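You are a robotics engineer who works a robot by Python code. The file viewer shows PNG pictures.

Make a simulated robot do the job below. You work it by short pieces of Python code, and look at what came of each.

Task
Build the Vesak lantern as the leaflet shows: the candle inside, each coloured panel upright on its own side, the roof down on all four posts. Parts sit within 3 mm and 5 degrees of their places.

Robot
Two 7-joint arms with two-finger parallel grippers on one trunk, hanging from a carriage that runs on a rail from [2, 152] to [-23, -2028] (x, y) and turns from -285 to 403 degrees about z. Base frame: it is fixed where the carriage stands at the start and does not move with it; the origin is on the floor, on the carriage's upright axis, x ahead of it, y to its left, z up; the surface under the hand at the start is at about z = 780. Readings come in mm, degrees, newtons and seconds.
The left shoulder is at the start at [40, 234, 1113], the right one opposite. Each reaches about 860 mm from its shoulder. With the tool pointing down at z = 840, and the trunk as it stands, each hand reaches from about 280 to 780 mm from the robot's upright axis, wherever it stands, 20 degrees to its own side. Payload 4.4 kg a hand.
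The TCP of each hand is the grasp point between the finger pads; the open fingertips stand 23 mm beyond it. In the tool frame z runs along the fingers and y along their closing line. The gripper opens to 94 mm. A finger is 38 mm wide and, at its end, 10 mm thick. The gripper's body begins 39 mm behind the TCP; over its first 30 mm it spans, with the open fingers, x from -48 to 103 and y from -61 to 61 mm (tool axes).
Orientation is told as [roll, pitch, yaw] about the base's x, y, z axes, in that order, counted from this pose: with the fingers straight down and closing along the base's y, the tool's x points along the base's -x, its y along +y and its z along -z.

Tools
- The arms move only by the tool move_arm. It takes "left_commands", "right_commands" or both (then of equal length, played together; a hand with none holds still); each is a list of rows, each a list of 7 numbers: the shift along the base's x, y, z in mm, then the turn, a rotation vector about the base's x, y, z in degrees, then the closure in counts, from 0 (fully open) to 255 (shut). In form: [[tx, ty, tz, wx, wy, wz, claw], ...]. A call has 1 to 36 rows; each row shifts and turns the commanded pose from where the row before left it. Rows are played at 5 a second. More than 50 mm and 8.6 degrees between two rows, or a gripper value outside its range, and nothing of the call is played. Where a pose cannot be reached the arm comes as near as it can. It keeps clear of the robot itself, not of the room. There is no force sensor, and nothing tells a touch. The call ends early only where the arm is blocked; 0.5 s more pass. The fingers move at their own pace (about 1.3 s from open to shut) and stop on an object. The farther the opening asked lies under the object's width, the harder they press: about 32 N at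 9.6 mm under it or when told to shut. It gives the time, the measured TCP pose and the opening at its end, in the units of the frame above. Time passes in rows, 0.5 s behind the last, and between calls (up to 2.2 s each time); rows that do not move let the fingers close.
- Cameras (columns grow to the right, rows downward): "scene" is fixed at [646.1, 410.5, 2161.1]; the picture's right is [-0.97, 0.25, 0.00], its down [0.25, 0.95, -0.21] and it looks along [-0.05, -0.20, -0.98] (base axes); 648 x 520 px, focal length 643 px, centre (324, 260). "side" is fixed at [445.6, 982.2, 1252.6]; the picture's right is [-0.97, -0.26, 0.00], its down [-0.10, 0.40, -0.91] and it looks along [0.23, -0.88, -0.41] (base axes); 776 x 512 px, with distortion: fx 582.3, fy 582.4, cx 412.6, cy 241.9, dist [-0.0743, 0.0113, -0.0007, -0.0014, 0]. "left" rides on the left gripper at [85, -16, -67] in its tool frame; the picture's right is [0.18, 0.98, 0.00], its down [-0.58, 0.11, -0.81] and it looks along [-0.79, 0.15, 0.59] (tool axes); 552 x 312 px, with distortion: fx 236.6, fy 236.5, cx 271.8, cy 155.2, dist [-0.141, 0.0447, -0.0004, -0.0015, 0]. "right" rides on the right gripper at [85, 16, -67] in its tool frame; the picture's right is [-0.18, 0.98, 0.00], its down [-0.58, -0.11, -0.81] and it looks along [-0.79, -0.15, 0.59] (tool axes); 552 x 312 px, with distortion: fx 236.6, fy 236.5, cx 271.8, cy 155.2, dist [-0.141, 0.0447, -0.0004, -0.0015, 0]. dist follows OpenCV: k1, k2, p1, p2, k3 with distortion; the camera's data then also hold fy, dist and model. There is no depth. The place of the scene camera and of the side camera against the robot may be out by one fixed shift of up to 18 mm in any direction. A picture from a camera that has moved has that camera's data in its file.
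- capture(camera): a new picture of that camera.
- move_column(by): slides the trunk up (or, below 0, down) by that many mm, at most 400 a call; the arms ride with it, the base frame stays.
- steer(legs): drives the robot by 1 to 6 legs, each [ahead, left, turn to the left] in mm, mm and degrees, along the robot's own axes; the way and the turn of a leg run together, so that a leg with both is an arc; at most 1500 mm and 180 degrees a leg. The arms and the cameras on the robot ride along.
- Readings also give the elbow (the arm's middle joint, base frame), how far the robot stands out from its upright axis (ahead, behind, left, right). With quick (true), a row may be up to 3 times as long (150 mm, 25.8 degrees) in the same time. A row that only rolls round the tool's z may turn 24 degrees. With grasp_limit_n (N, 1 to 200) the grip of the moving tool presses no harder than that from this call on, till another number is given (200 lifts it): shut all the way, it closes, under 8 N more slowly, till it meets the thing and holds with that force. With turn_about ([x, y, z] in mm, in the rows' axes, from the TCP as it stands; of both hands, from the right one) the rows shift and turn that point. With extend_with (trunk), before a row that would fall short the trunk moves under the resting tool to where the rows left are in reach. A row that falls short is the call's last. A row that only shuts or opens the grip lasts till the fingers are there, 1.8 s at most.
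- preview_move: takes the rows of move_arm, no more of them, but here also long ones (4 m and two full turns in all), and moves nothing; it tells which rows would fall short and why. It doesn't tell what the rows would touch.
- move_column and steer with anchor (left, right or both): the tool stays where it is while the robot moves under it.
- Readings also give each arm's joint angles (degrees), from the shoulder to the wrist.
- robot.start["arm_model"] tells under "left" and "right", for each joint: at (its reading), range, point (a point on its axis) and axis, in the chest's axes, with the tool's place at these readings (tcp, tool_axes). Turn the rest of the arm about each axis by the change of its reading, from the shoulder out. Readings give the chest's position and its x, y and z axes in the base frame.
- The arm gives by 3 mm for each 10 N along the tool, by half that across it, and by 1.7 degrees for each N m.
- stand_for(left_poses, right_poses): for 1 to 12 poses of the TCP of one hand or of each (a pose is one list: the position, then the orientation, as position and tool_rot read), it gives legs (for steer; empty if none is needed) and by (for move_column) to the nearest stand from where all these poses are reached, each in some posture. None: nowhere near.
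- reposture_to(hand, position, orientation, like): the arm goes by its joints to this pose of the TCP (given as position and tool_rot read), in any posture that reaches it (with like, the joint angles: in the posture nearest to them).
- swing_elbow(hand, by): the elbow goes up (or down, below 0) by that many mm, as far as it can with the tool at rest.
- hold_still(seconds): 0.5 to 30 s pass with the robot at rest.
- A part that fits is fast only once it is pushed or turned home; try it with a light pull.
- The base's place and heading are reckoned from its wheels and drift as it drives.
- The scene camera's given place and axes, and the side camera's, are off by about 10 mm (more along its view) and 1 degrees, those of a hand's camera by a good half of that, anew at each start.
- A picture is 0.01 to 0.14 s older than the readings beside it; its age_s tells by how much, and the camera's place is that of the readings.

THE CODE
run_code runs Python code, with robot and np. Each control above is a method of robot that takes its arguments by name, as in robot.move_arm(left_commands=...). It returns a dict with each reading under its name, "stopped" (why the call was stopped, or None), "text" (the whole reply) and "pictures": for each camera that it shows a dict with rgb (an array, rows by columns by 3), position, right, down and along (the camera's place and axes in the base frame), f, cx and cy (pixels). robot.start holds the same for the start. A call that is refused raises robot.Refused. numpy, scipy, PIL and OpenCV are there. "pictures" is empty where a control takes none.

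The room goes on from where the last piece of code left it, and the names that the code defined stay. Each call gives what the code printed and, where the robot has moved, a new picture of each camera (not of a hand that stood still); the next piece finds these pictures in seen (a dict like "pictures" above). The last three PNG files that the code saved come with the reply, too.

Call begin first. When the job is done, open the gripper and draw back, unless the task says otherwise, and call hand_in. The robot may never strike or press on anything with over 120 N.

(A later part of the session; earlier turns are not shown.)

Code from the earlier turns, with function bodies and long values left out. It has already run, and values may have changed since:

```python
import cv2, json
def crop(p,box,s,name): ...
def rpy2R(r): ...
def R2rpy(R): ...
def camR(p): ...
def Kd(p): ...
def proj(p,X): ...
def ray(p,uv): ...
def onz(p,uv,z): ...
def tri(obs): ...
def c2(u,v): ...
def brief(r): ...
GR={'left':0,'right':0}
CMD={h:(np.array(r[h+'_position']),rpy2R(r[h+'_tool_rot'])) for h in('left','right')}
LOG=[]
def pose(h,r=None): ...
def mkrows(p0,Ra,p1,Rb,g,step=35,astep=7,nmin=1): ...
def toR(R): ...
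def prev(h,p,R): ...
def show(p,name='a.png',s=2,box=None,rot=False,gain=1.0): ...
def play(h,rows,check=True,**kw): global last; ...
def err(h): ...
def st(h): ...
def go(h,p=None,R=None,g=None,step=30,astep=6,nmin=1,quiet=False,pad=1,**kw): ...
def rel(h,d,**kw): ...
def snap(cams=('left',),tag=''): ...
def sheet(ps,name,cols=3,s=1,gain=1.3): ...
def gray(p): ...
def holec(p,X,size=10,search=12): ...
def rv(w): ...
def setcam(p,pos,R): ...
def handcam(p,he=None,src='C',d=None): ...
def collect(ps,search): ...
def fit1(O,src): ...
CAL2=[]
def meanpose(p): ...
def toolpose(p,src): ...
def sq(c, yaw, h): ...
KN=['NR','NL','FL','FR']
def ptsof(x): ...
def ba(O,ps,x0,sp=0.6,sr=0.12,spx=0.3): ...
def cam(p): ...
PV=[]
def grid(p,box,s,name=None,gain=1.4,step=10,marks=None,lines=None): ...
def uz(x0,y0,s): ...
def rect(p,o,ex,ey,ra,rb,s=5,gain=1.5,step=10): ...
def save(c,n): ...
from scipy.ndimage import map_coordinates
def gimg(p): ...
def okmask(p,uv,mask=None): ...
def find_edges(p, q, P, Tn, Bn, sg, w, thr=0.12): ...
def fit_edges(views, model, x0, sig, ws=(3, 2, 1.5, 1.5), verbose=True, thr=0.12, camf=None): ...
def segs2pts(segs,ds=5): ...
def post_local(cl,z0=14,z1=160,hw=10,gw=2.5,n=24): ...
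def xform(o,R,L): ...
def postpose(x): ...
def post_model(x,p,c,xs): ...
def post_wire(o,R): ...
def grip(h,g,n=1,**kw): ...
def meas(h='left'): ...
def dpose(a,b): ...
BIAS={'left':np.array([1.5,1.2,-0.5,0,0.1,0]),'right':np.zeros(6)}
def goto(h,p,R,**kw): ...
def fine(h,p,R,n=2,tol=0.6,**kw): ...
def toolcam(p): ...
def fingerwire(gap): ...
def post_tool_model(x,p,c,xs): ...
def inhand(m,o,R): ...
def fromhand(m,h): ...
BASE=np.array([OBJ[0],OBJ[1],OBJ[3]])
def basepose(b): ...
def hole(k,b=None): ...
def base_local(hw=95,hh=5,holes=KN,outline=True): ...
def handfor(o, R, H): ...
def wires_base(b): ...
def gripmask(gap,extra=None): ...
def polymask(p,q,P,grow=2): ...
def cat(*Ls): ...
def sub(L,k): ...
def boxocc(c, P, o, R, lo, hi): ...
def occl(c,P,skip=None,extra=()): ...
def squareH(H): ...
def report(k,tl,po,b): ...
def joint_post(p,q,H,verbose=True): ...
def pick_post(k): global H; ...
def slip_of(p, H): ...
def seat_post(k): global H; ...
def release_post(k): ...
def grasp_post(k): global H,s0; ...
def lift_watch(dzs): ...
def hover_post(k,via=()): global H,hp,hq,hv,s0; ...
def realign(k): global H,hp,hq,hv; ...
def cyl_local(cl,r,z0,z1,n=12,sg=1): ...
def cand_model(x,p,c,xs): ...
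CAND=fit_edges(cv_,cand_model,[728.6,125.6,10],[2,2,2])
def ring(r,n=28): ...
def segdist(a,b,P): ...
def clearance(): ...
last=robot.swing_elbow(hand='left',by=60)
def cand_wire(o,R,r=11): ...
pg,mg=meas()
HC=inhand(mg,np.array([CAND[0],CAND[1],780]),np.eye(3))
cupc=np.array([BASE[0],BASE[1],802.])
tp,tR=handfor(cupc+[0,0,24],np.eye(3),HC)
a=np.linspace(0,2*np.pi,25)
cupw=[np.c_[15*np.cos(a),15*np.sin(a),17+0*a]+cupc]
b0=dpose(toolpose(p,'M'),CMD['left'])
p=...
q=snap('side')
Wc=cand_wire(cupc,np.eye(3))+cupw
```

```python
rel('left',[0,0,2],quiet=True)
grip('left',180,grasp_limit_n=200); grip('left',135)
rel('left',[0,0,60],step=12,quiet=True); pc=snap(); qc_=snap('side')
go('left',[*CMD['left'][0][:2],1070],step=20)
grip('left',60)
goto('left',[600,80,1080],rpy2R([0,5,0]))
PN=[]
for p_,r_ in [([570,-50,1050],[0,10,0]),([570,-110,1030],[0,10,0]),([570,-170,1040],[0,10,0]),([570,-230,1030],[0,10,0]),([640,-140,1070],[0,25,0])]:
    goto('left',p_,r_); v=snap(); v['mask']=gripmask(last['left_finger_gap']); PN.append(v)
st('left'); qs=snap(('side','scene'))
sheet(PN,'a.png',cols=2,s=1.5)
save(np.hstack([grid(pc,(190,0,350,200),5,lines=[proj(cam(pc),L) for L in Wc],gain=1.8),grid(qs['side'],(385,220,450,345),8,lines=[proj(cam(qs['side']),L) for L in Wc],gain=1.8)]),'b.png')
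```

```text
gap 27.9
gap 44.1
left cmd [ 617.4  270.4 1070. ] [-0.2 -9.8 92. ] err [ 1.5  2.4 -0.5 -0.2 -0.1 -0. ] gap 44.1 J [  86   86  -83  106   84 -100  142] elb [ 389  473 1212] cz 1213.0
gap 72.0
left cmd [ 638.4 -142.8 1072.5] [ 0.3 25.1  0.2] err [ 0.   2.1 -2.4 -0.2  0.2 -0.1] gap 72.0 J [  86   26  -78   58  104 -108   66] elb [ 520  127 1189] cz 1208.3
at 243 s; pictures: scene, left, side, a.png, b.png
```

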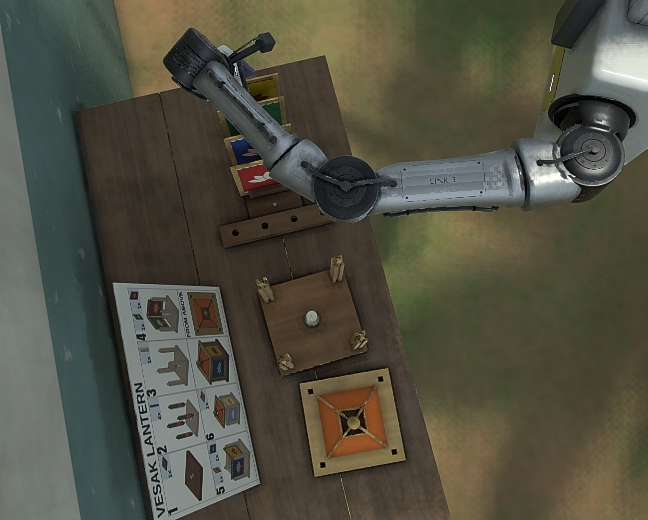

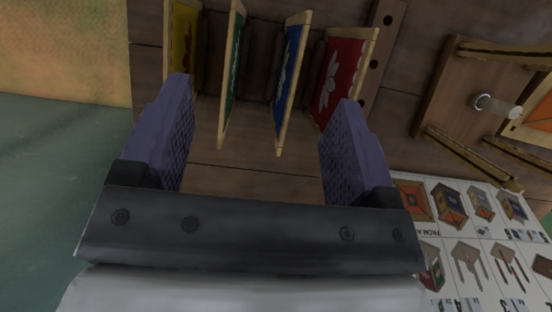

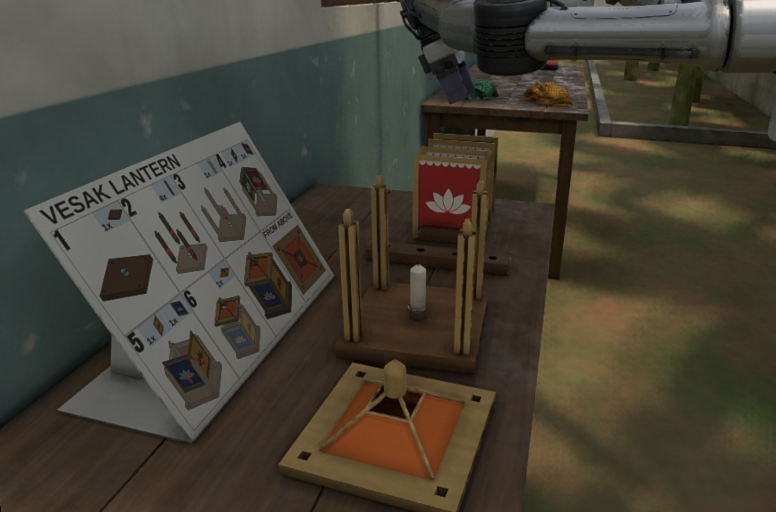

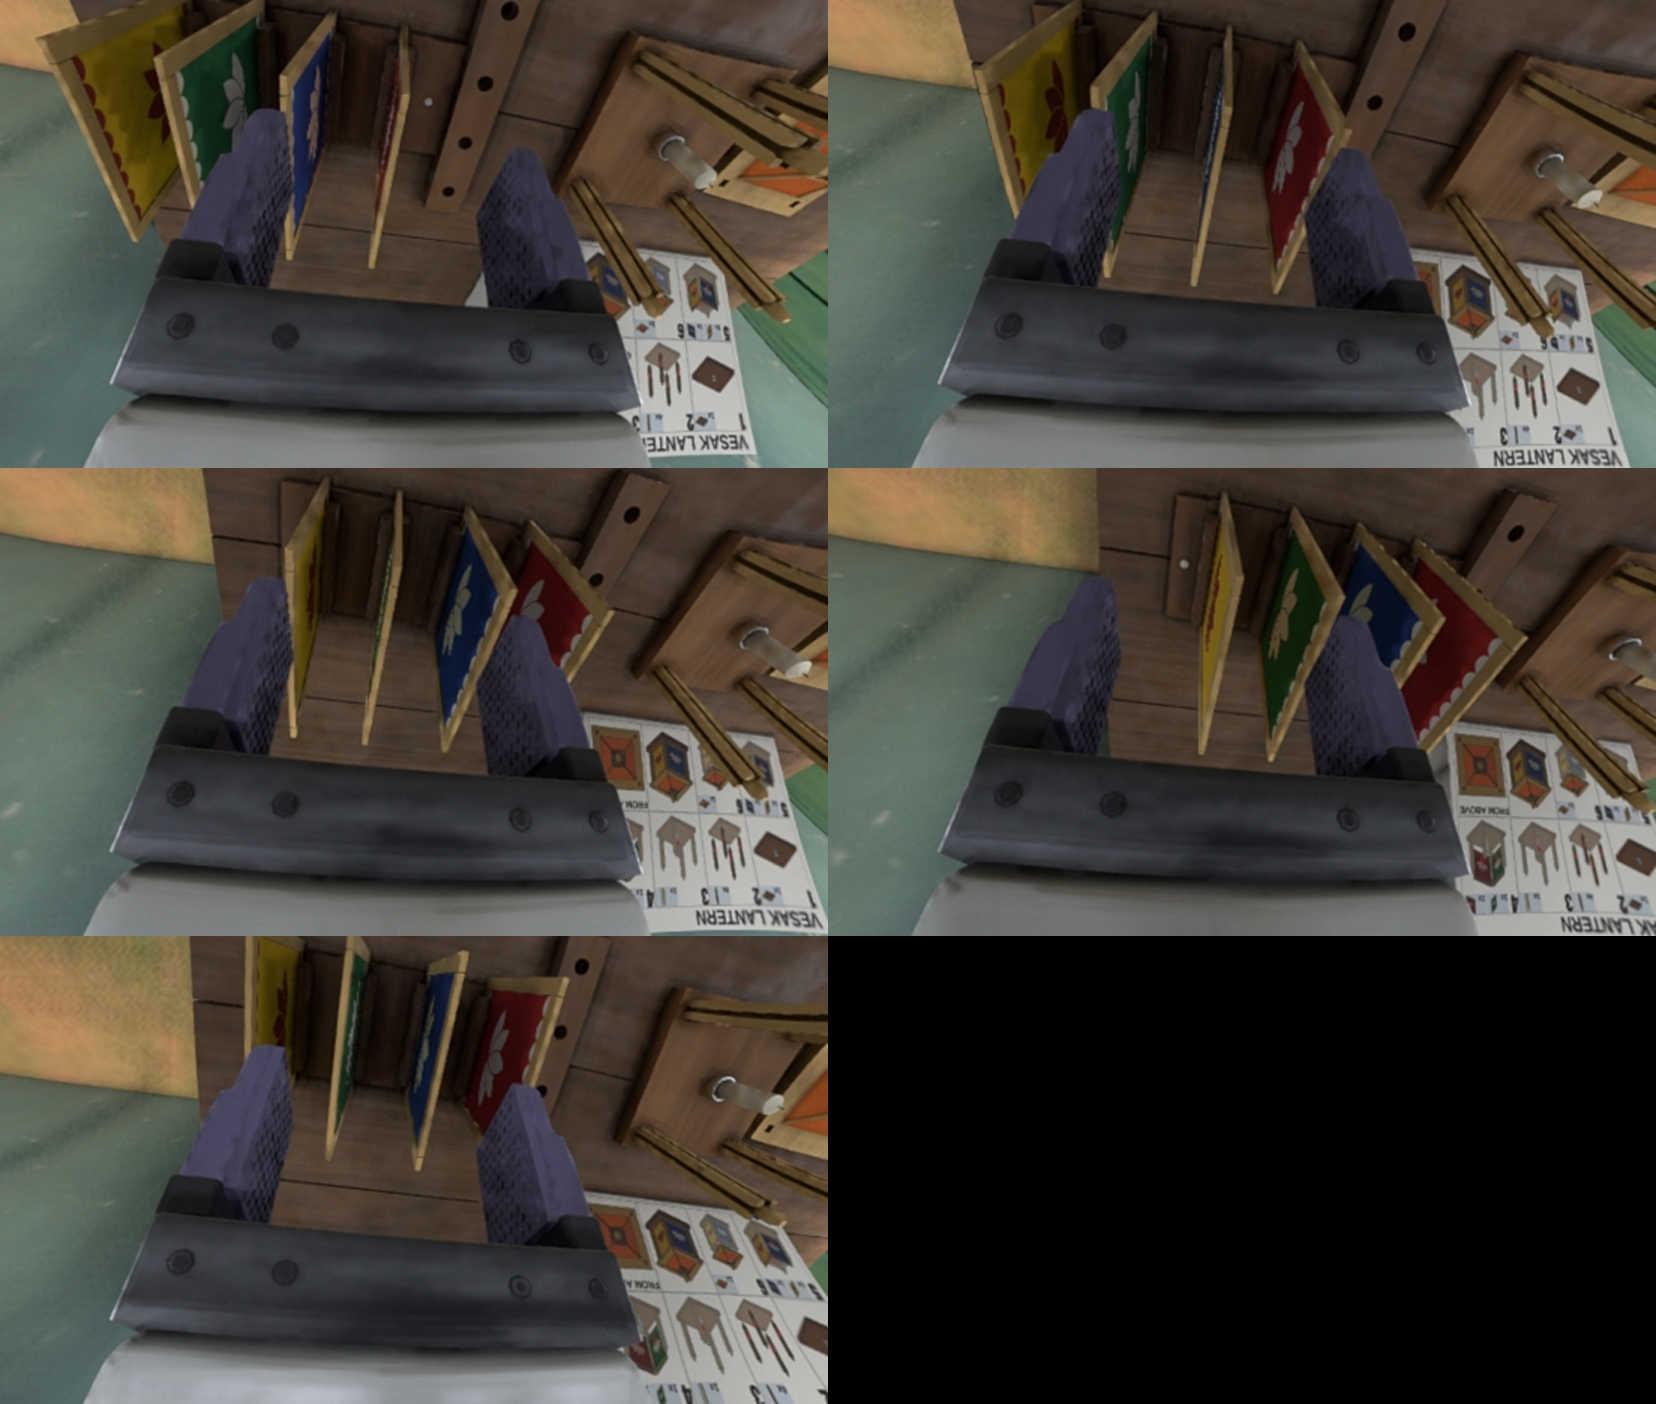

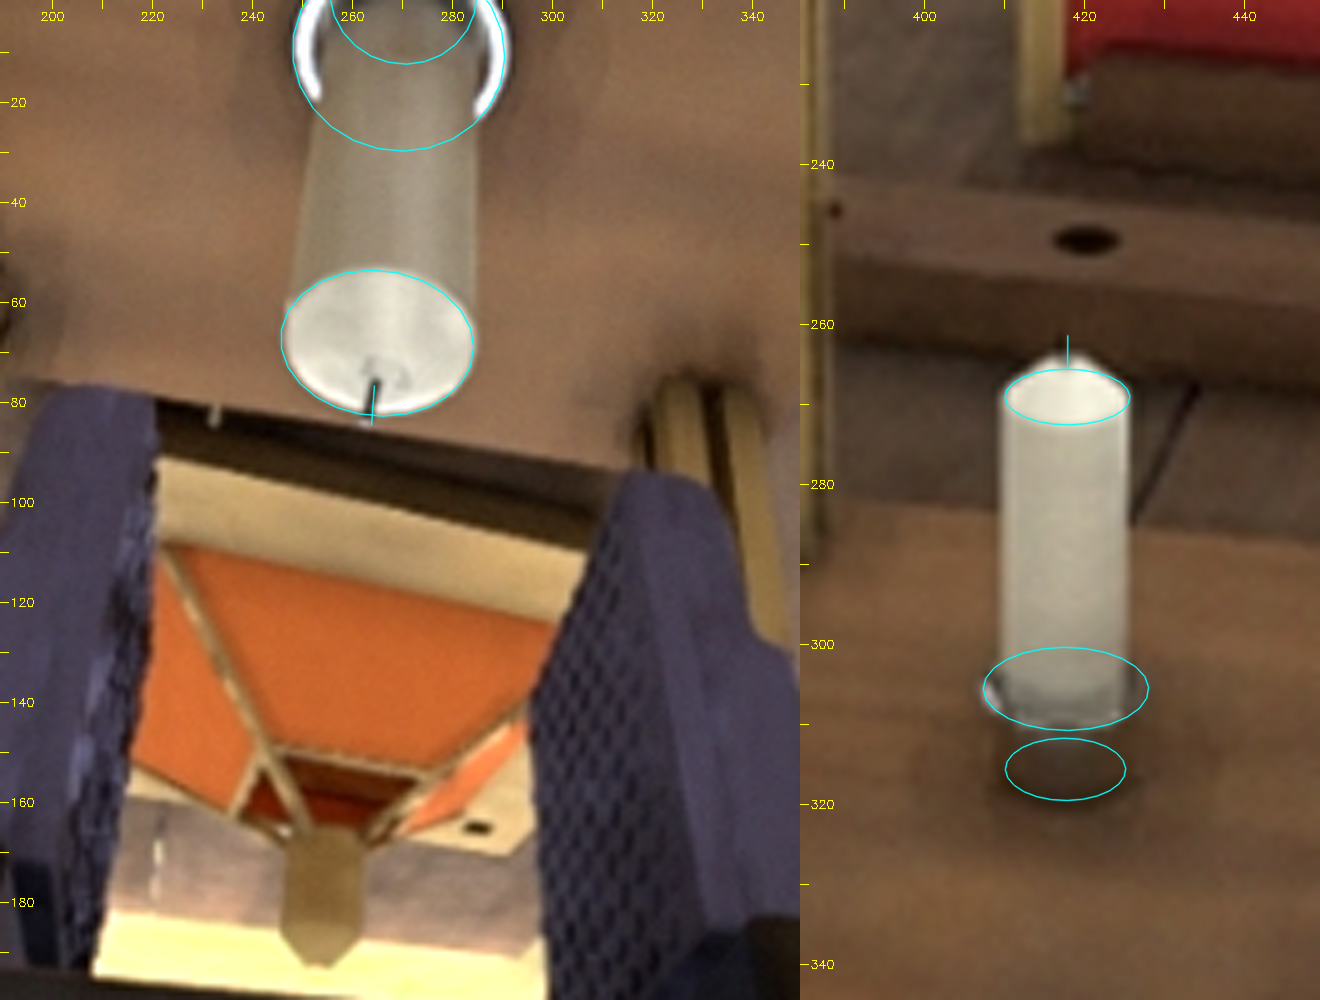

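```python
a=rect(qs['side'],[0,-44,0],[1,0,0],[0,0,1],(555,715),(775,965),s=4.5)
b=rect(PN[3],[0,-48,0],[1,0,0],[0,0,1],(555,715),(775,965),s=4.5)
save(np.hstack([a,b]),'a.png')
a=rect(PN[0],[0,-219,0],[1,0,0],[0,0,1],(555,715),(775,965),s=4.5)
b=rect(PV[0],[0,-44,0],[1,0,0],[0,0,1],(555,715),(775,965),s=4.5)
save(np.hstack([a,b]),'b.png')
save(np.hstack([rect(v,[0,0,956],[0,-1,0],[1,0,0],(-y0-15,-y0+15),(555,715),s=7) for v,y0 in zip(PN[:4],(-46,-108,-169,-221))]),'c.png')
```

```text
at 243 s; pictures: a.png, b.png, c.png
```

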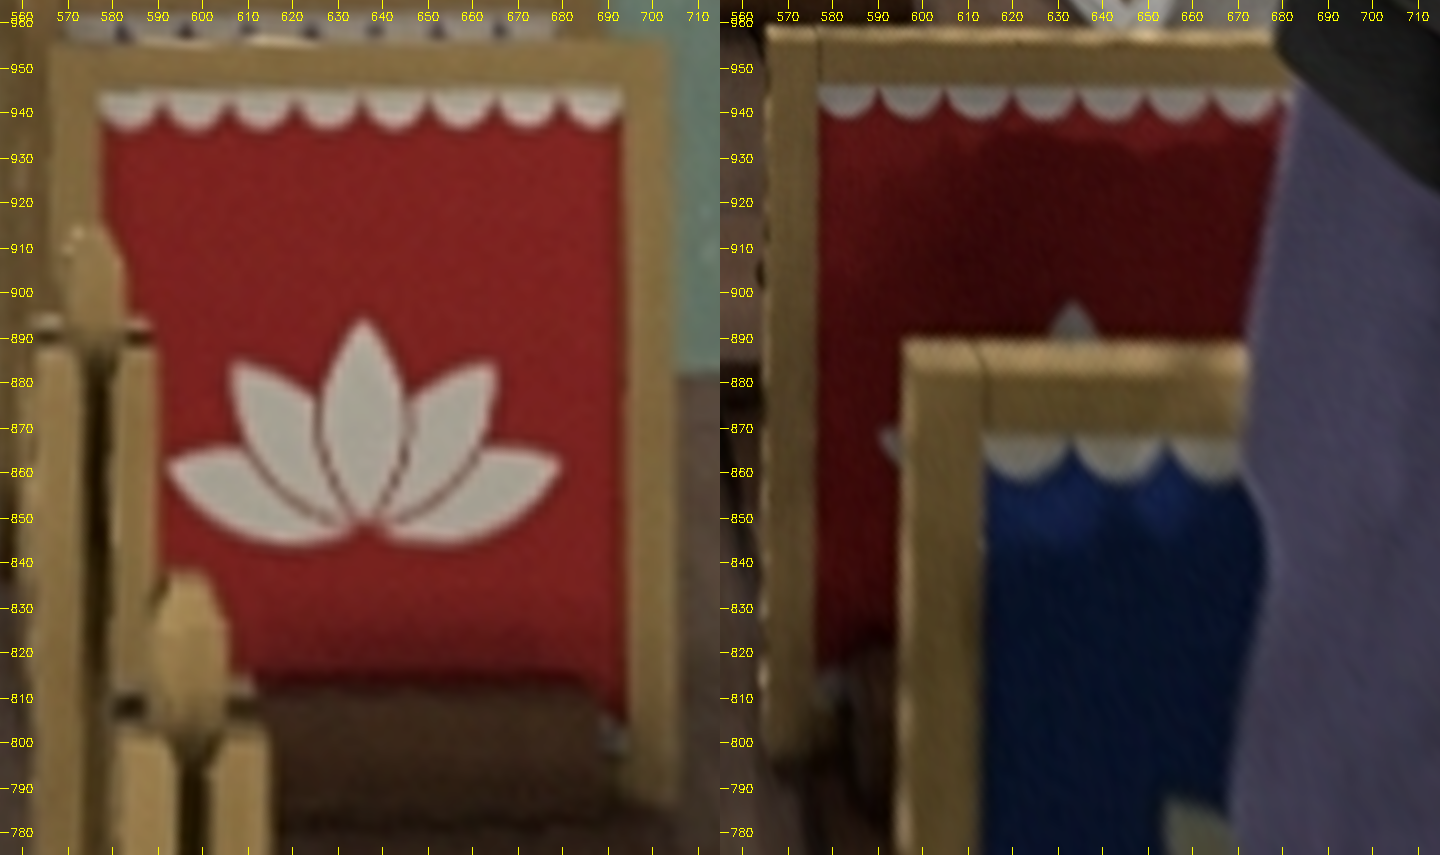

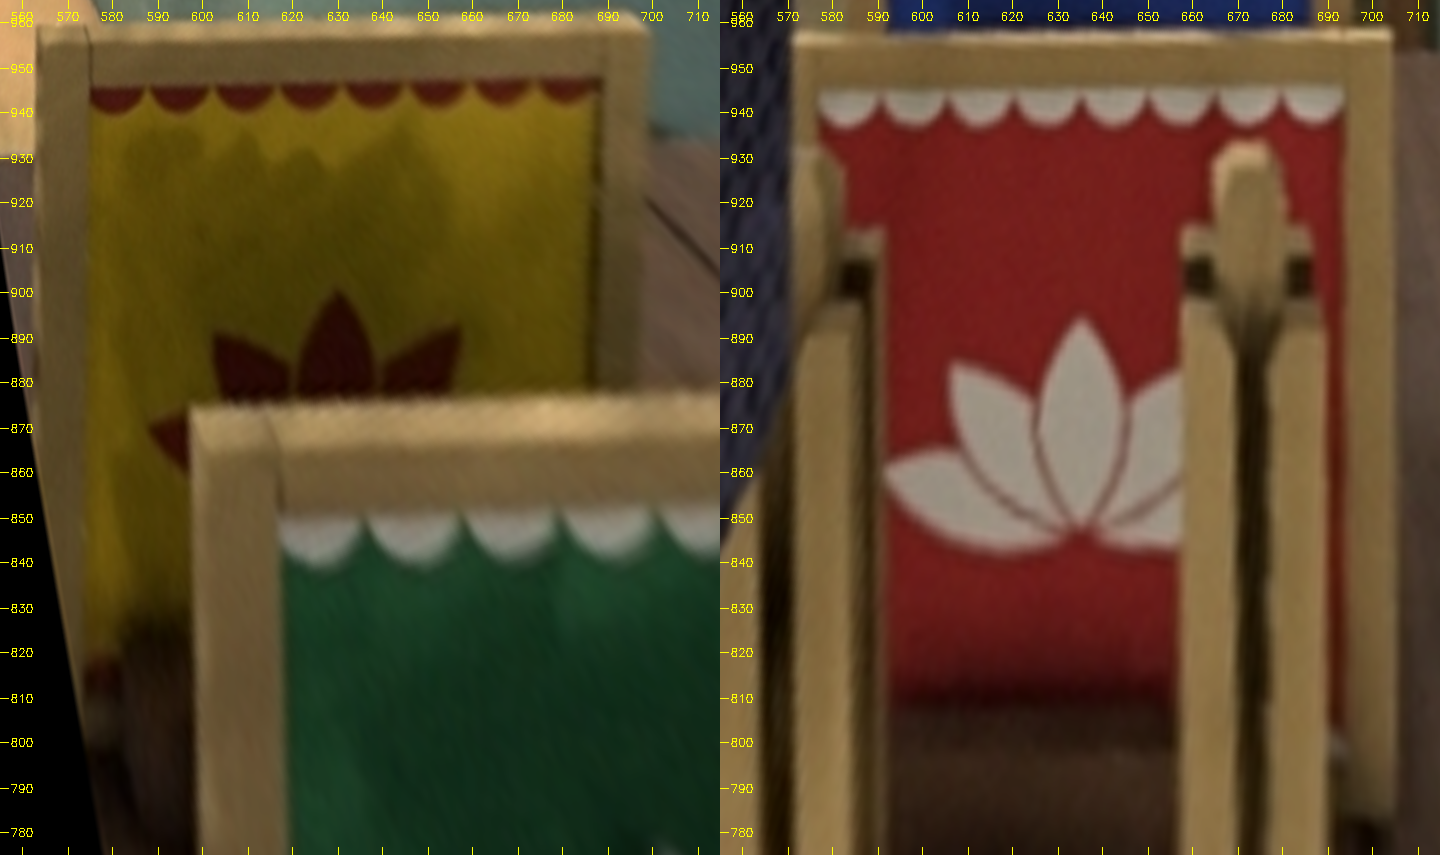

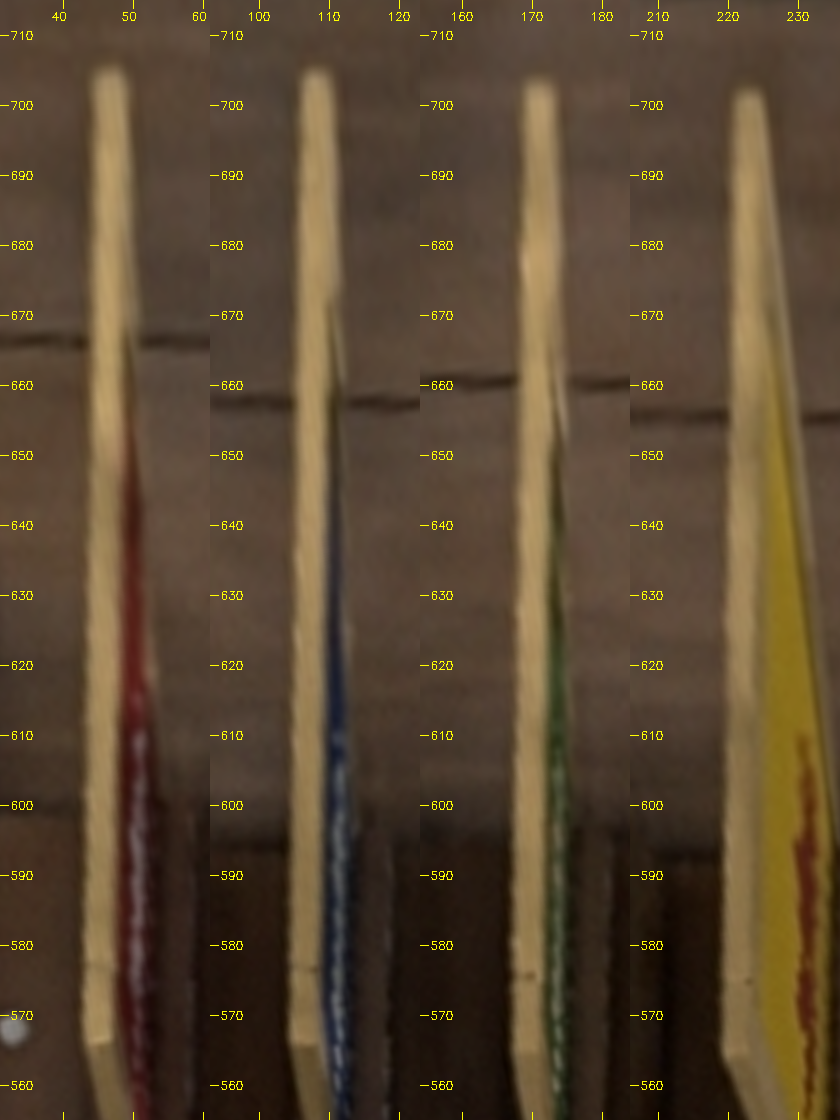

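```python
def cimg(p):
    if 'c' not in p: p['c']=cv2.GaussianBlur(np.sqrt(p['rgb'].astype(float)+4),(0,0),0.6)
    return p['c']
def find_edges(p,q,P,Tn,Bn,sg,w,thr=0.12):
    uv=proj(q,P); t=proj(q,P+Tn*0.5)-uv; t/=np.linalg.norm(t,axis=1)[:,None]+1e-12
    n=np.c_[-t[:,1],t[:,0]]; b=proj(q,P+Bn*0.5)-uv; n*=np.where((n*b).sum(1)<0,-1,1)[:,None]
    Xc=(P-q['position'])@camR(q)
    ok=okmask(p,uv)&okmask(p,uv+n*w)&okmask(p,uv-n*w)&(Xc[:,2]>20)&(np.hypot(Xc[:,0],Xc[:,1])<1.8*Xc[:,2])
    o=np.arange(-w-0.5,w+0.51,0.25); g=cimg(p); prof=np.zeros((len(P),len(o),3))
    for k in(-1.5,0,1.5):
        xy=uv[:,None,:]+n[:,None,:]*o[None,:,None]+t[:,None,:]*k
        for ch in range(3): prof[...,ch]+=map_coordinates(g[...,ch],[xy[...,1],xy[...,0]],order=3,mode='nearest')/3
    dc=(prof[:,4:]-prof[:,:-4]); oo=o[2:-2]
    d=np.where(sg[:,None]==0,np.sqrt((dc**2).mean(2)),dc@np.array([.4,.45,.15]))
    i=d.argmax(1); ok&=(i>0)&(i<d.shape[1]-1); i=np.clip(i,1,d.shape[1]-2); r_=np.arange(len(i))
    a,b_,c=d[r_,i-1],d[r_,i],d[r_,i+1]; off=oo[i]+0.25*0.5*(a-c)/np.minimum(a-2*b_+c,-1e-9)
    ok&=b_>thr
    return ok,uv+n*off[:,None],n
PW,PH,PT,PB=69.2,168.,2.0,11.
def box_sil(cl,lo,hi,cs=None,ds=6,trim=3):
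    # silhouette edges of a box; cs: camera place that decides which
    cs=cl if cs is None else cs; lo=np.array(lo,float); hi=np.array(hi,float); segs=[]; mid=(lo+hi)/2
    for ax in range(3):
        a,b=[k for k in range(3) if k!=ax]
        for sa in(0,1):
            for sb in(0,1):
                va=(cs[a]>hi[a]) if sa else (cs[a]<lo[a]); vb=(cs[b]>hi[b]) if sb else (cs[b]<lo[b])
                if va!=vb:
                    P0=np.zeros(3); P0[a]=(lo,hi)[sa][a]; P0[b]=(lo,hi)[sb][b]; P1=P0.copy(); P0[ax]=lo[ax]; P1[ax]=hi[ax]
                    inw=np.zeros(3)
                    if va: inw[b]=-1 if sb else 1
                    else: inw[a]=-1 if sa else 1
                    segs.append((ax,P0,P1,inw))
    return segs
def panel_local(cl,dims=None,zmin=0):
    # origin at the bottom centre
    w,h,t,b=(PW,PH,PT,PB); w2,h2,t2,b2=dims or (w,h,t,b); segs=[]
    for ax,P0,P1,inw in box_sil(cl,[-w,-t,0],[w,t,h]):
        if ax==1: continue
        sc_=np.array([w2/w,t2/t,h2/h]); P0=P0*sc_; P1=P1*sc_; u=(P1-P0)/np.linalg.norm(P1-P0)
        if ax==2: P0[2]=max(zmin,0)
        elif P0[2]<zmin: continue
        segs.append((P0+u*3,P1-u*3,inw,0,22))
    if abs(cl[1])/np.linalg.norm(cl-[0,0,h/2])>0.25:
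        y=np.sign(cl[1])*t2*0.7
        for s_ in(-1,1): segs.append(([s_*(w2-b2),y,max(zmin,22)],[s_*(w2-b2),y,h2-22],[s_,0,0],0,18))
        segs.append(([-w2+b2+3,y,h2-b2],[w2-b2-3,y,h2-b2],[0,0,1],0,18))
    return segs2pts(segs)
def panpose(x): # x: top centre x,y,z, lean about x, about y, yaw
    R=rv([0,0,x[5]])@rv([x[3],x[4],0]); return np.array(x[:3])-R@[0,0,PH],R
def panel_wire(o,R):
    Ls=[]
    for y in(-PT,PT):
        c=np.array([[-PW,y,0],[PW,y,0],[PW,y,PH],[-PW,y,PH],[-PW,y,0]]); Ls.append(np.vstack([np.linspace(c[i],c[i+1],10) for i in range(4)]))
    return [L@R.T+o for L in Ls]
PAN={'red':np.array([635.3,-46,956,1,0,-.7]),'blue':np.array([635.3,-107.3,956,1,0,-.7]),'green':np.array([634,-170.3,956,1,0,-.7]),'yellow':np.array([633.3,-222,956,-1,0,-.7])}
def pan_occ(skip): return [(*panpose(PAN[k]),[-PW-2,-PT-1,0],[PW+2,PT+1,PH+2]) for k in PAN if k!=skip]
def rack_model(k):
    def model(x,p,c,xs):
        o,R=panpose(xs); cl=R.T@(c-o); L=panel_local(cl,zmin=20); v=occl(c,xform(o,R,L)[0],extra=pan_occ(k))
        return xform(*panpose(x),sub(L,v))
    return model
for it in range(2):
  for k in PAN:
    PAN[k]=fit_edges(PN+[CAL2[-1],CAL2[-2],qs['side']],rack_model(k),PAN[k],[2,2,1,2,.3,1],ws=(3,2,1.5,1.2) if it==0 else (1.5,1.2),verbose=it==1)
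for k in PAN: print(k,panpose(PAN[k])[0])
Wn=sum([panel_wire(*panpose(PAN[k])) for k in PAN],[])
grid(PN[2],(170,0,430,210),5,'a.png',lines=[proj(cam(PN[2]),L) for L in Wn]);
```

```text
fit [635.92 -45.59 955.59   1.69  -0.13  -0.71] +- [0.11 0.07 0.14 0.07 0.07 0.06] [(148, 60, 0.17, -0.05), (149, 80, 0.2, 0.05), (150, 51, 0.35, 0.06), (151, 67, 0.19, -0.0), (152, 78, 0.15, -0.05), (30, 52, 0.28, 0.11), (29, 61, 0.42, 0.12), (153, 83, 0.42, -0.34)]
fit [ 635.07 -107.46  956.1     1.56   -0.25   -0.76] +- [0.12 0.07 0.16 0.07 0.09 0.05] [(148, 41, 0.18, 0.16), (149, 55, 0.46, 0.46), (150, 41, 0.28, -0.19), (151, 52, 0.27, 0.21), (152, 59, 0.24, -0.1), (30, 61, 0.11, -0.01), (29, 47, 0.29, 0.04), (153, 38, 0.19, -0.12)]
fit [ 634.26 -169.33  955.97    1.67   -0.18   -0.69] +- [0.12 0.07 0.15 0.07 0.09 0.06] [(148, 59, 0.13, 0.11), (149, 30, 0.23, -0.23), (150, 58, 0.52, -0.49), (151, 40, 0.24, -0.2), (152, 43, 0.12, -0.07), (30, 54, 0.3, 0.23), (29, 27, 0.34, -0.09), (153, 64, 0.25, -0.02)]
fit [ 633.77 -221.79  955.47   -1.9    -0.2    -1.02] +- [0.11 0.07 0.12 0.07 0.08 0.05] [(148, 87, 0.25, -0.05), (149, 57, 0.19, -0.01), (150, 34, 0.69, 0.6), (151, 60, 0.12, -0.03), (152, 9, 0.39, -0.39), (30, 61, 0.09, -0.05), (29, 31, 0.41, 0.24), (153, 44, 0.23, 0.11)]
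red [636.35 -40.63 787.67]
blue [ 635.85 -102.91  788.17]
green [ 634.83 -164.43  788.04]
yellow [ 634.26 -227.37  787.57]
at 243 s; pictures: a.png
```

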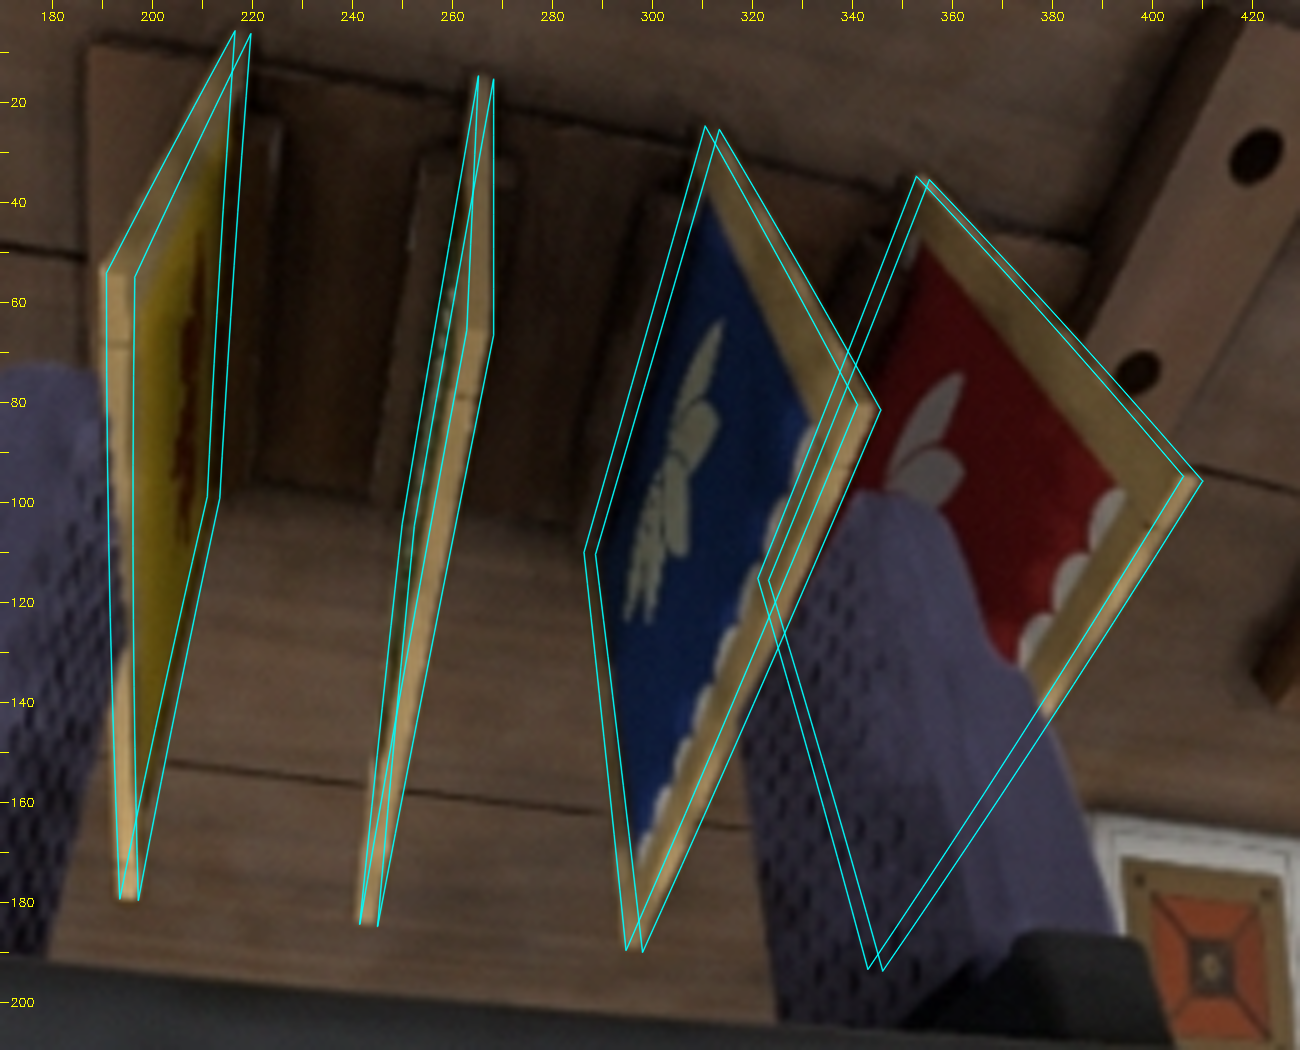

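```python
goto('left',[620,-150,1060],rpy2R([0,8,-0.75]))
last=robot.move_column(by=90); 
p,m=meas(); CMD['left']=m; BIAS['left']=np.zeros(6); CMD['right']=pose('right'); st('left')
SLOT={'red':-41.0,'blue':-103.0,'green':-165.0,'yellow':-227.0}
RG=rpy2R([0,8,-0.75])
def approach_panel(k):
    x=PAN[k]
    if GR['left']!=170: grip('left',170)
    goto('left',[x[0],SLOT[k],1020],RG)
    p=fine('left',[x[0],SLOT[k],958],RG,step=12,n=2); p['mask']=gripmask(last['left_finger_gap'])
    Wn=panel_wire(*panpose(x))
    grid(p,(170,0,370,210),5,'a.png',lines=[proj(cam(p),L) for L in Wn],gain=1.8); return p
p=approach_panel('green'); st('left')
```

```text
left cmd [ 619.7 -150.3 1150.9] [ 0.4  8.5 -0.5] err [ 0.2 -0.3 -0.1 -0.  -0.   0. ] gap 72.0 J [ 88  30 -83  74  95 -97  75] elb [ 524  152 1286] cz 1297.2
gap 32.0
at [ 635.3 -165.4  957.3] [ 0.31  8.26 -0.58] off [ 1.05 -0.39 -0.65  0.31  0.26  0.13] n 2 J [ 73  23 -87  59  86 -82  65] gap 32.0
left cmd [ 634.7 -165.   956.9] [ 0.4  8.2 -0.5] err [ 0.6 -0.1  0.5 -0.1 -0.   0.1] gap 32.0 J [ 73  23 -87  59  86 -82  65] elb [ 506  114 1188] cz 1296.8
at 251 s; pictures: scene, right, left, side, a.png
```

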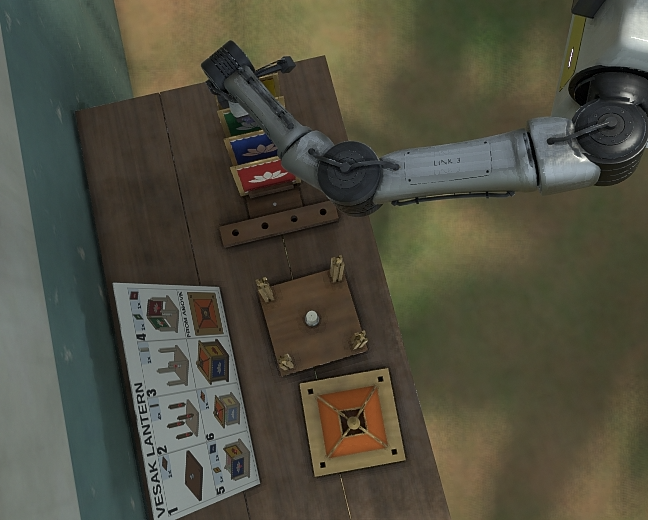

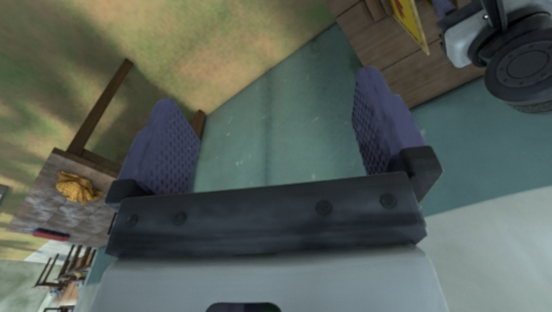

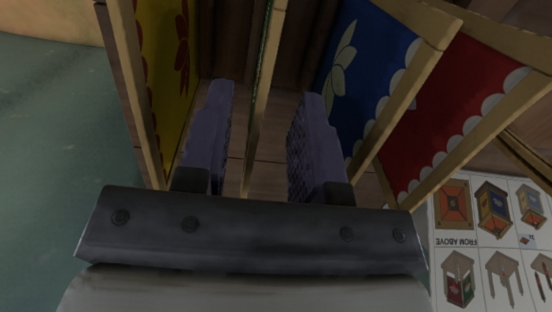

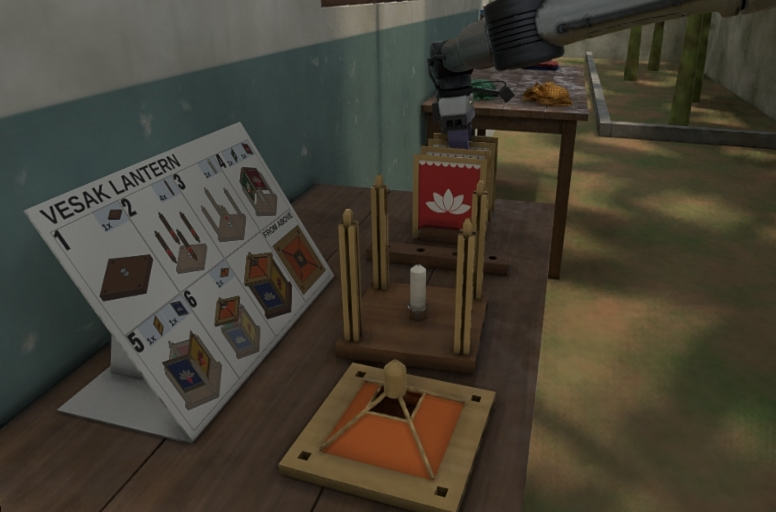

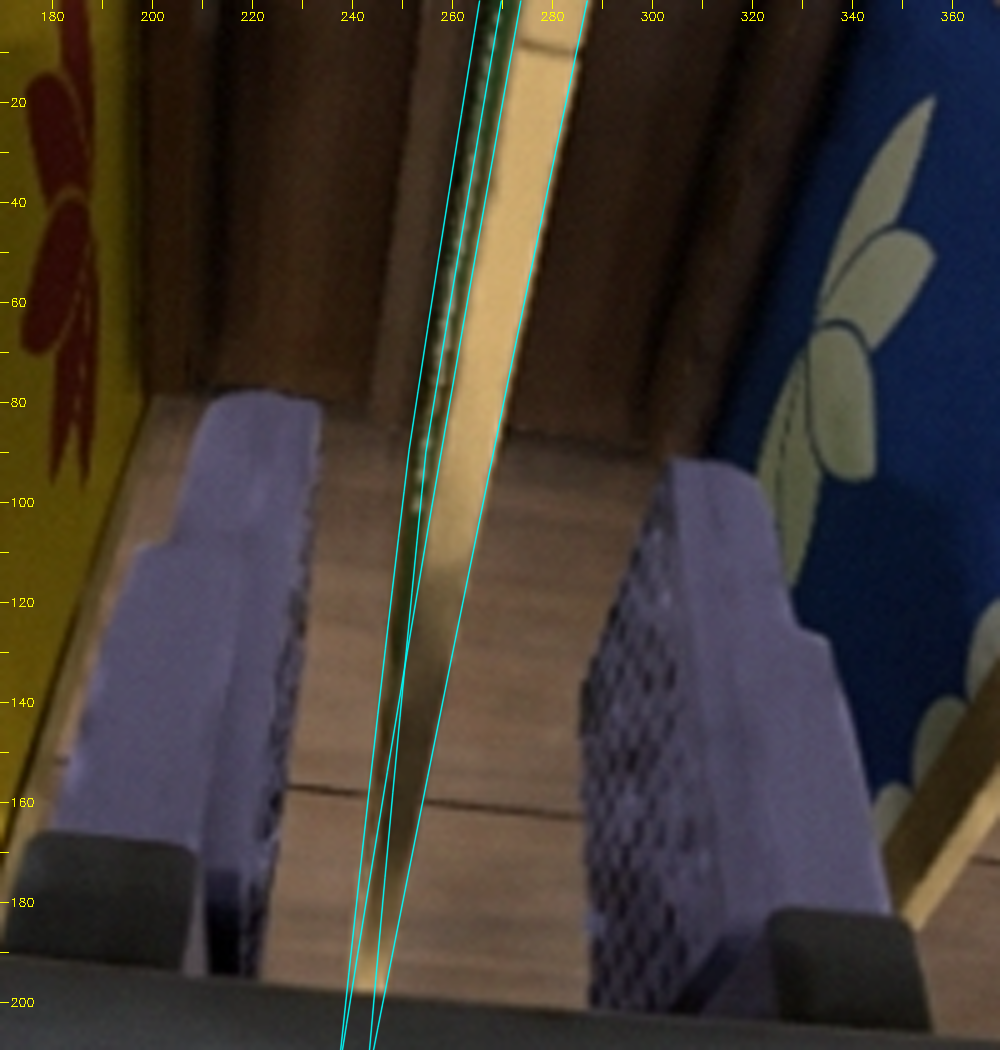

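```python
def joint_row(p):
    # row of the dark joint line across the top bar
    g=gimg(p); tc=toolcam(p); o,R=HP; xs=np.arange(-66,-45,0.05); val=0
    for y in(-1,0,1):
        uv=proj(tc,np.c_[xs,y+0*xs,PH+0*xs]@R.T+o); val=val+map_coordinates(g,[uv[:,1],uv[:,0]],order=1,mode='nearest')
    from scipy.ndimage import gaussian_filter1d as gf
    d=gf(val,2)-gf(val,25); d[uv[:,1]<1.5]=0; i=d.argmin(); return round(xs[i],2),round(d[i],2)
def grasp_panel(k):
    global HP,j0,pgrip
    p=LOG[-1]; m=toolpose(p,'M'); e=dpose(m,(np.array([PAN[k][0],SLOT[k],958]),RG))
    go('left',CMD['left'][0]-[0,e[1],0],rv(-e[3:]*[1,0,1])@CMD['left'][1],quiet=True)
    for g in(205,222,235): grip('left',g)
    grip('left',255,3); assert 1<last['left_finger_gap']<5.5
    pgrip,mg=meas(); print(mg[0],R2rpy(mg[1]))
    x=PAN[k].copy(); x[1]=mg[0][1]; x[3]=0; x[4]=0; x[2]=956; HP=squareH(inhand(mg,*panpose(x))); print(HP[0]); j0=joint_row(pgrip); print(j0)
def lift_panel(dzs):
    b0=dpose(toolpose(pgrip,'M'),CMD['left'])
    for dz in dzs:
        rel('left',[0,0,dz],step=4,quiet=True); p,m=meas(); e=dpose(m,CMD['left'])-b0; j=joint_row(p)
        print('z %.1f'%m[0][2],e,j)
        if e[2]<-3.5 or abs(j[0]-j0[0])>1: return False
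    return True
grasp_panel('green'); print(lift_panel([3,5,8,10,12,10]))
p=LOG[-1]
save(np.hstack([grid(v,(200,0,340,210),5,lines=[proj(toolcam(v),L) for L in panel_wire(*HP)],gain=1.8) for v in(pgrip,p)]),'a.png')
```

```text
gap 18.0
gap 12.0
gap 6.9
gap 3.3
[ 634.99 -164.35  958.25] [-0.19  8.37 -1.25]
[-24.04   0.   168.55]
(np.float64(-58.6), np.float64(-2.0))
z 960.4 [-0.13 -0.04 -0.9  -0.06  0.04  0.1 ] (np.float64(-58.6), np.float64(-2.07))
z 965.7 [-0.14 -0.19 -0.56 -0.04 -0.03  0.12] (np.float64(-58.6), np.float64(-1.94))
z 972.5 [-0.39 -0.94 -1.71  0.04  0.02  0.08] (np.float64(-58.6), np.float64(-1.95))
z 983.2 [-0.79  0.23 -1.03 -0.02 -0.02  0.1 ] (np.float64(-58.6), np.float64(-2.16))
z 995.4 [-0.02 -0.67 -0.86 -0.04 -0.03  0.16] (np.float64(-58.6), np.float64(-2.05))
z 1004.9 [-0.39 -2.1  -1.38 -0.11  0.01  0.21] (np.float64(-58.65), np.float64(-1.9))
True
at 260 s; pictures: scene, left, side, a.png
```

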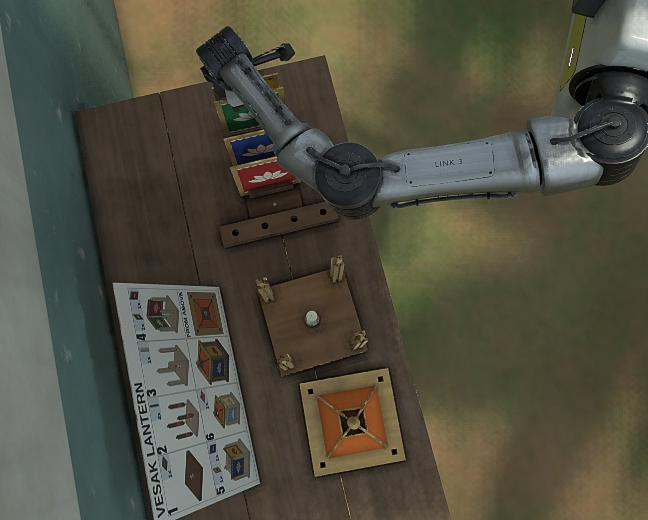

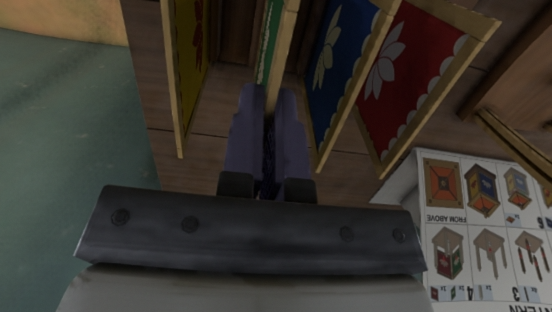

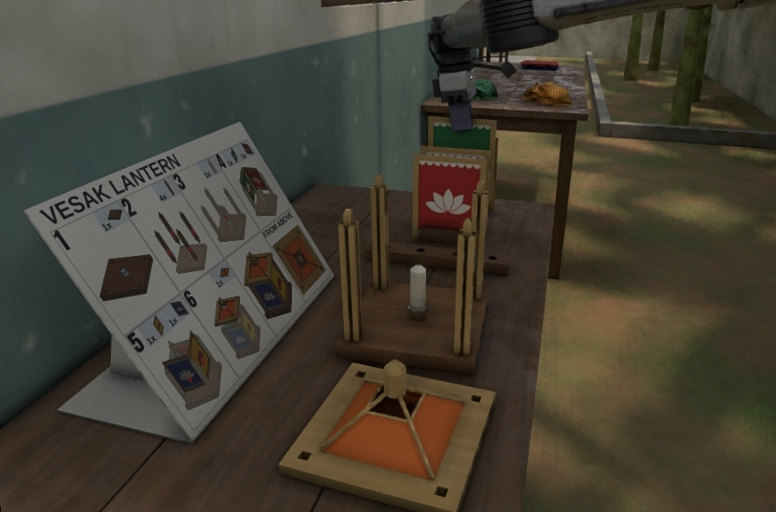

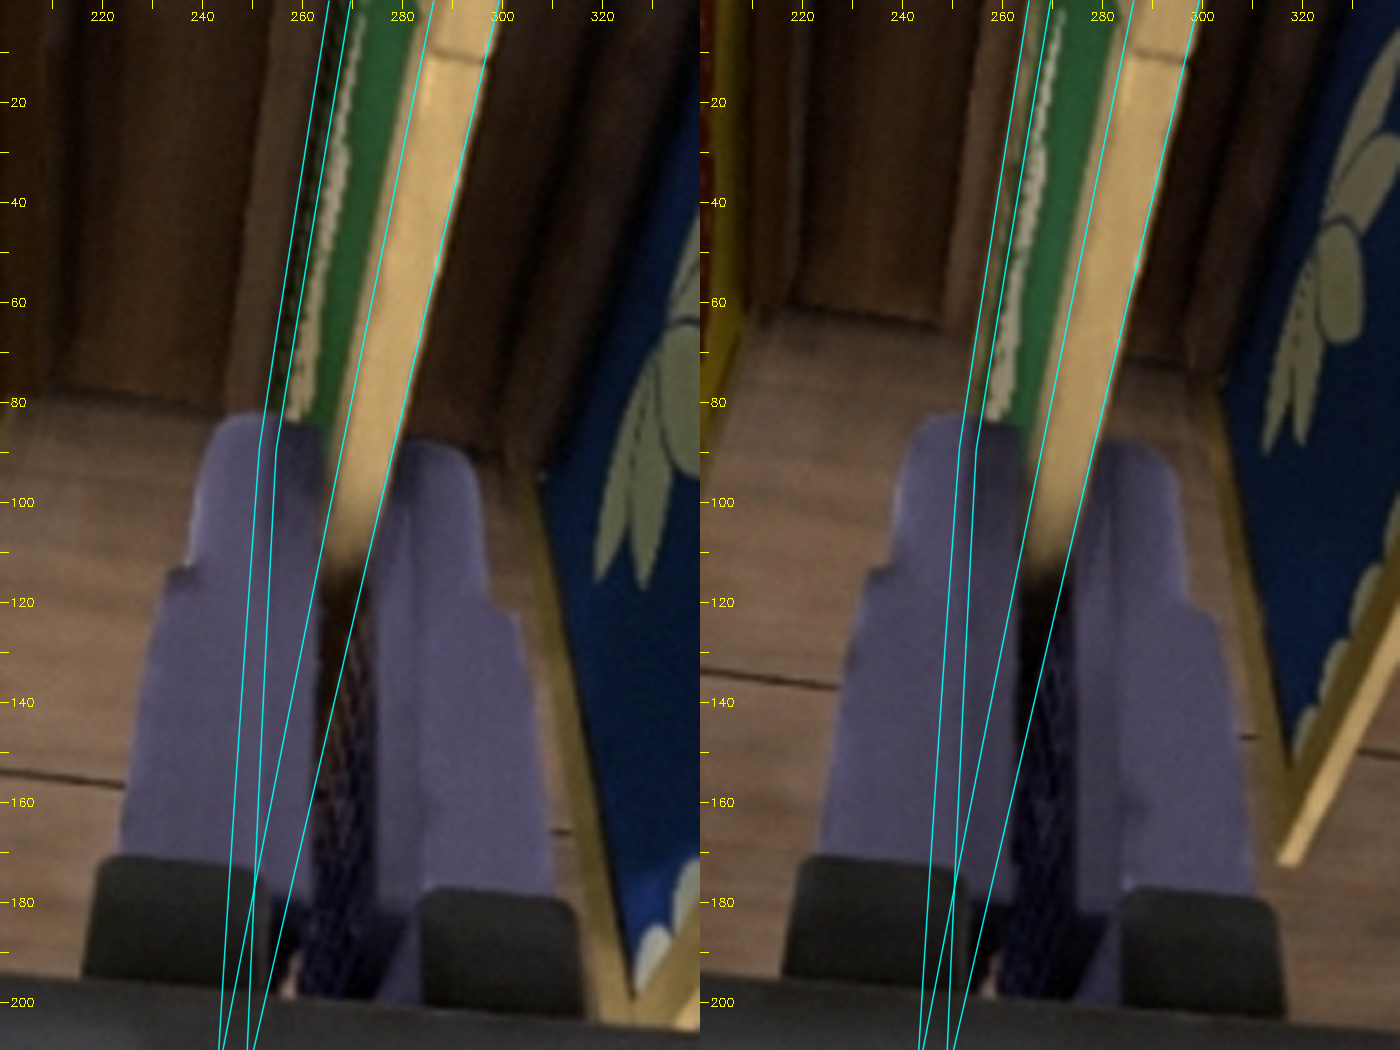

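```python
SIDES={'left':('NL','FL',0),'right':('NR','FR',0),'far':('FR','FL',90),'near':('NR','NL',90)}
def slotpose(s_):
    a,b,yaw=SIDES[s_]; return (hole(a)+hole(b))/2,rv([0,0,BASE[2]+yaw])
o,R=slotpose('left')
rel('left',[0,0,180],step=20)
tp,tR=handfor(o+[0,0,220],R,HP); goto('left',tp,tR,step=25); st('left')
tp,tR=handfor(o+[0,0,196],R,HP); hp=fine('left',tp,tR,step=10,n=2); hq=snap('side'); print(joint_row(hp))
PT_={k:np.zeros(2) for k in KN}
def ppose(k,t): return hole(k),rv([t[0],t[1],0])@rv([0,0,BASE[2]])
def all_wires(): return sum([post_wire(*ppose(k,PT_[k])) for k in KN],[])
Wn=panel_wire(*fromhand(toolpose(hp,'M'),HP))+all_wires()+wires_base(BASE)
grid(hp,(120,0,380,210),5,'a.png',lines=[proj(cam(hp),L) for L in Wn],gain=1.8);
grid(hq,(300,30,520,260),5,'b.png',lines=[proj(cam(hq),L) for L in Wn],gain=1.8);
```

```text
left cmd [ 634.7 -164.6 1184.9] [ 0.   8.2 -0.7] err [ 0.8 -0.4  1.9 -0.3  0.1 -0.2] gap 3.3 J [  90   26  -81   68   95 -101   71] elb [ 523  126 1301] cz 1297.2
left cmd [ 617.7  346.2 1191.6] [0.1 8.4 1.9] err [-0.8 -1.  -0.4 -0.1 -0.1 -0. ] gap 3.3 J [  83   92  -75   96   96 -105   36] elb [ 354  498 1306] cz 1297.9
at [ 617.3  346.3 1167.9] [-0.06  8.42  1.78] off [-0.59  0.4  -0.4  -0.06  0.05  0.01] n 1 J [  81   92  -76   96   96 -101   36] gap 3.3
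(np.float64(-58.45), np.float64(-2.81))
at 269 s; pictures: scene, left, side, a.png, b.png
```

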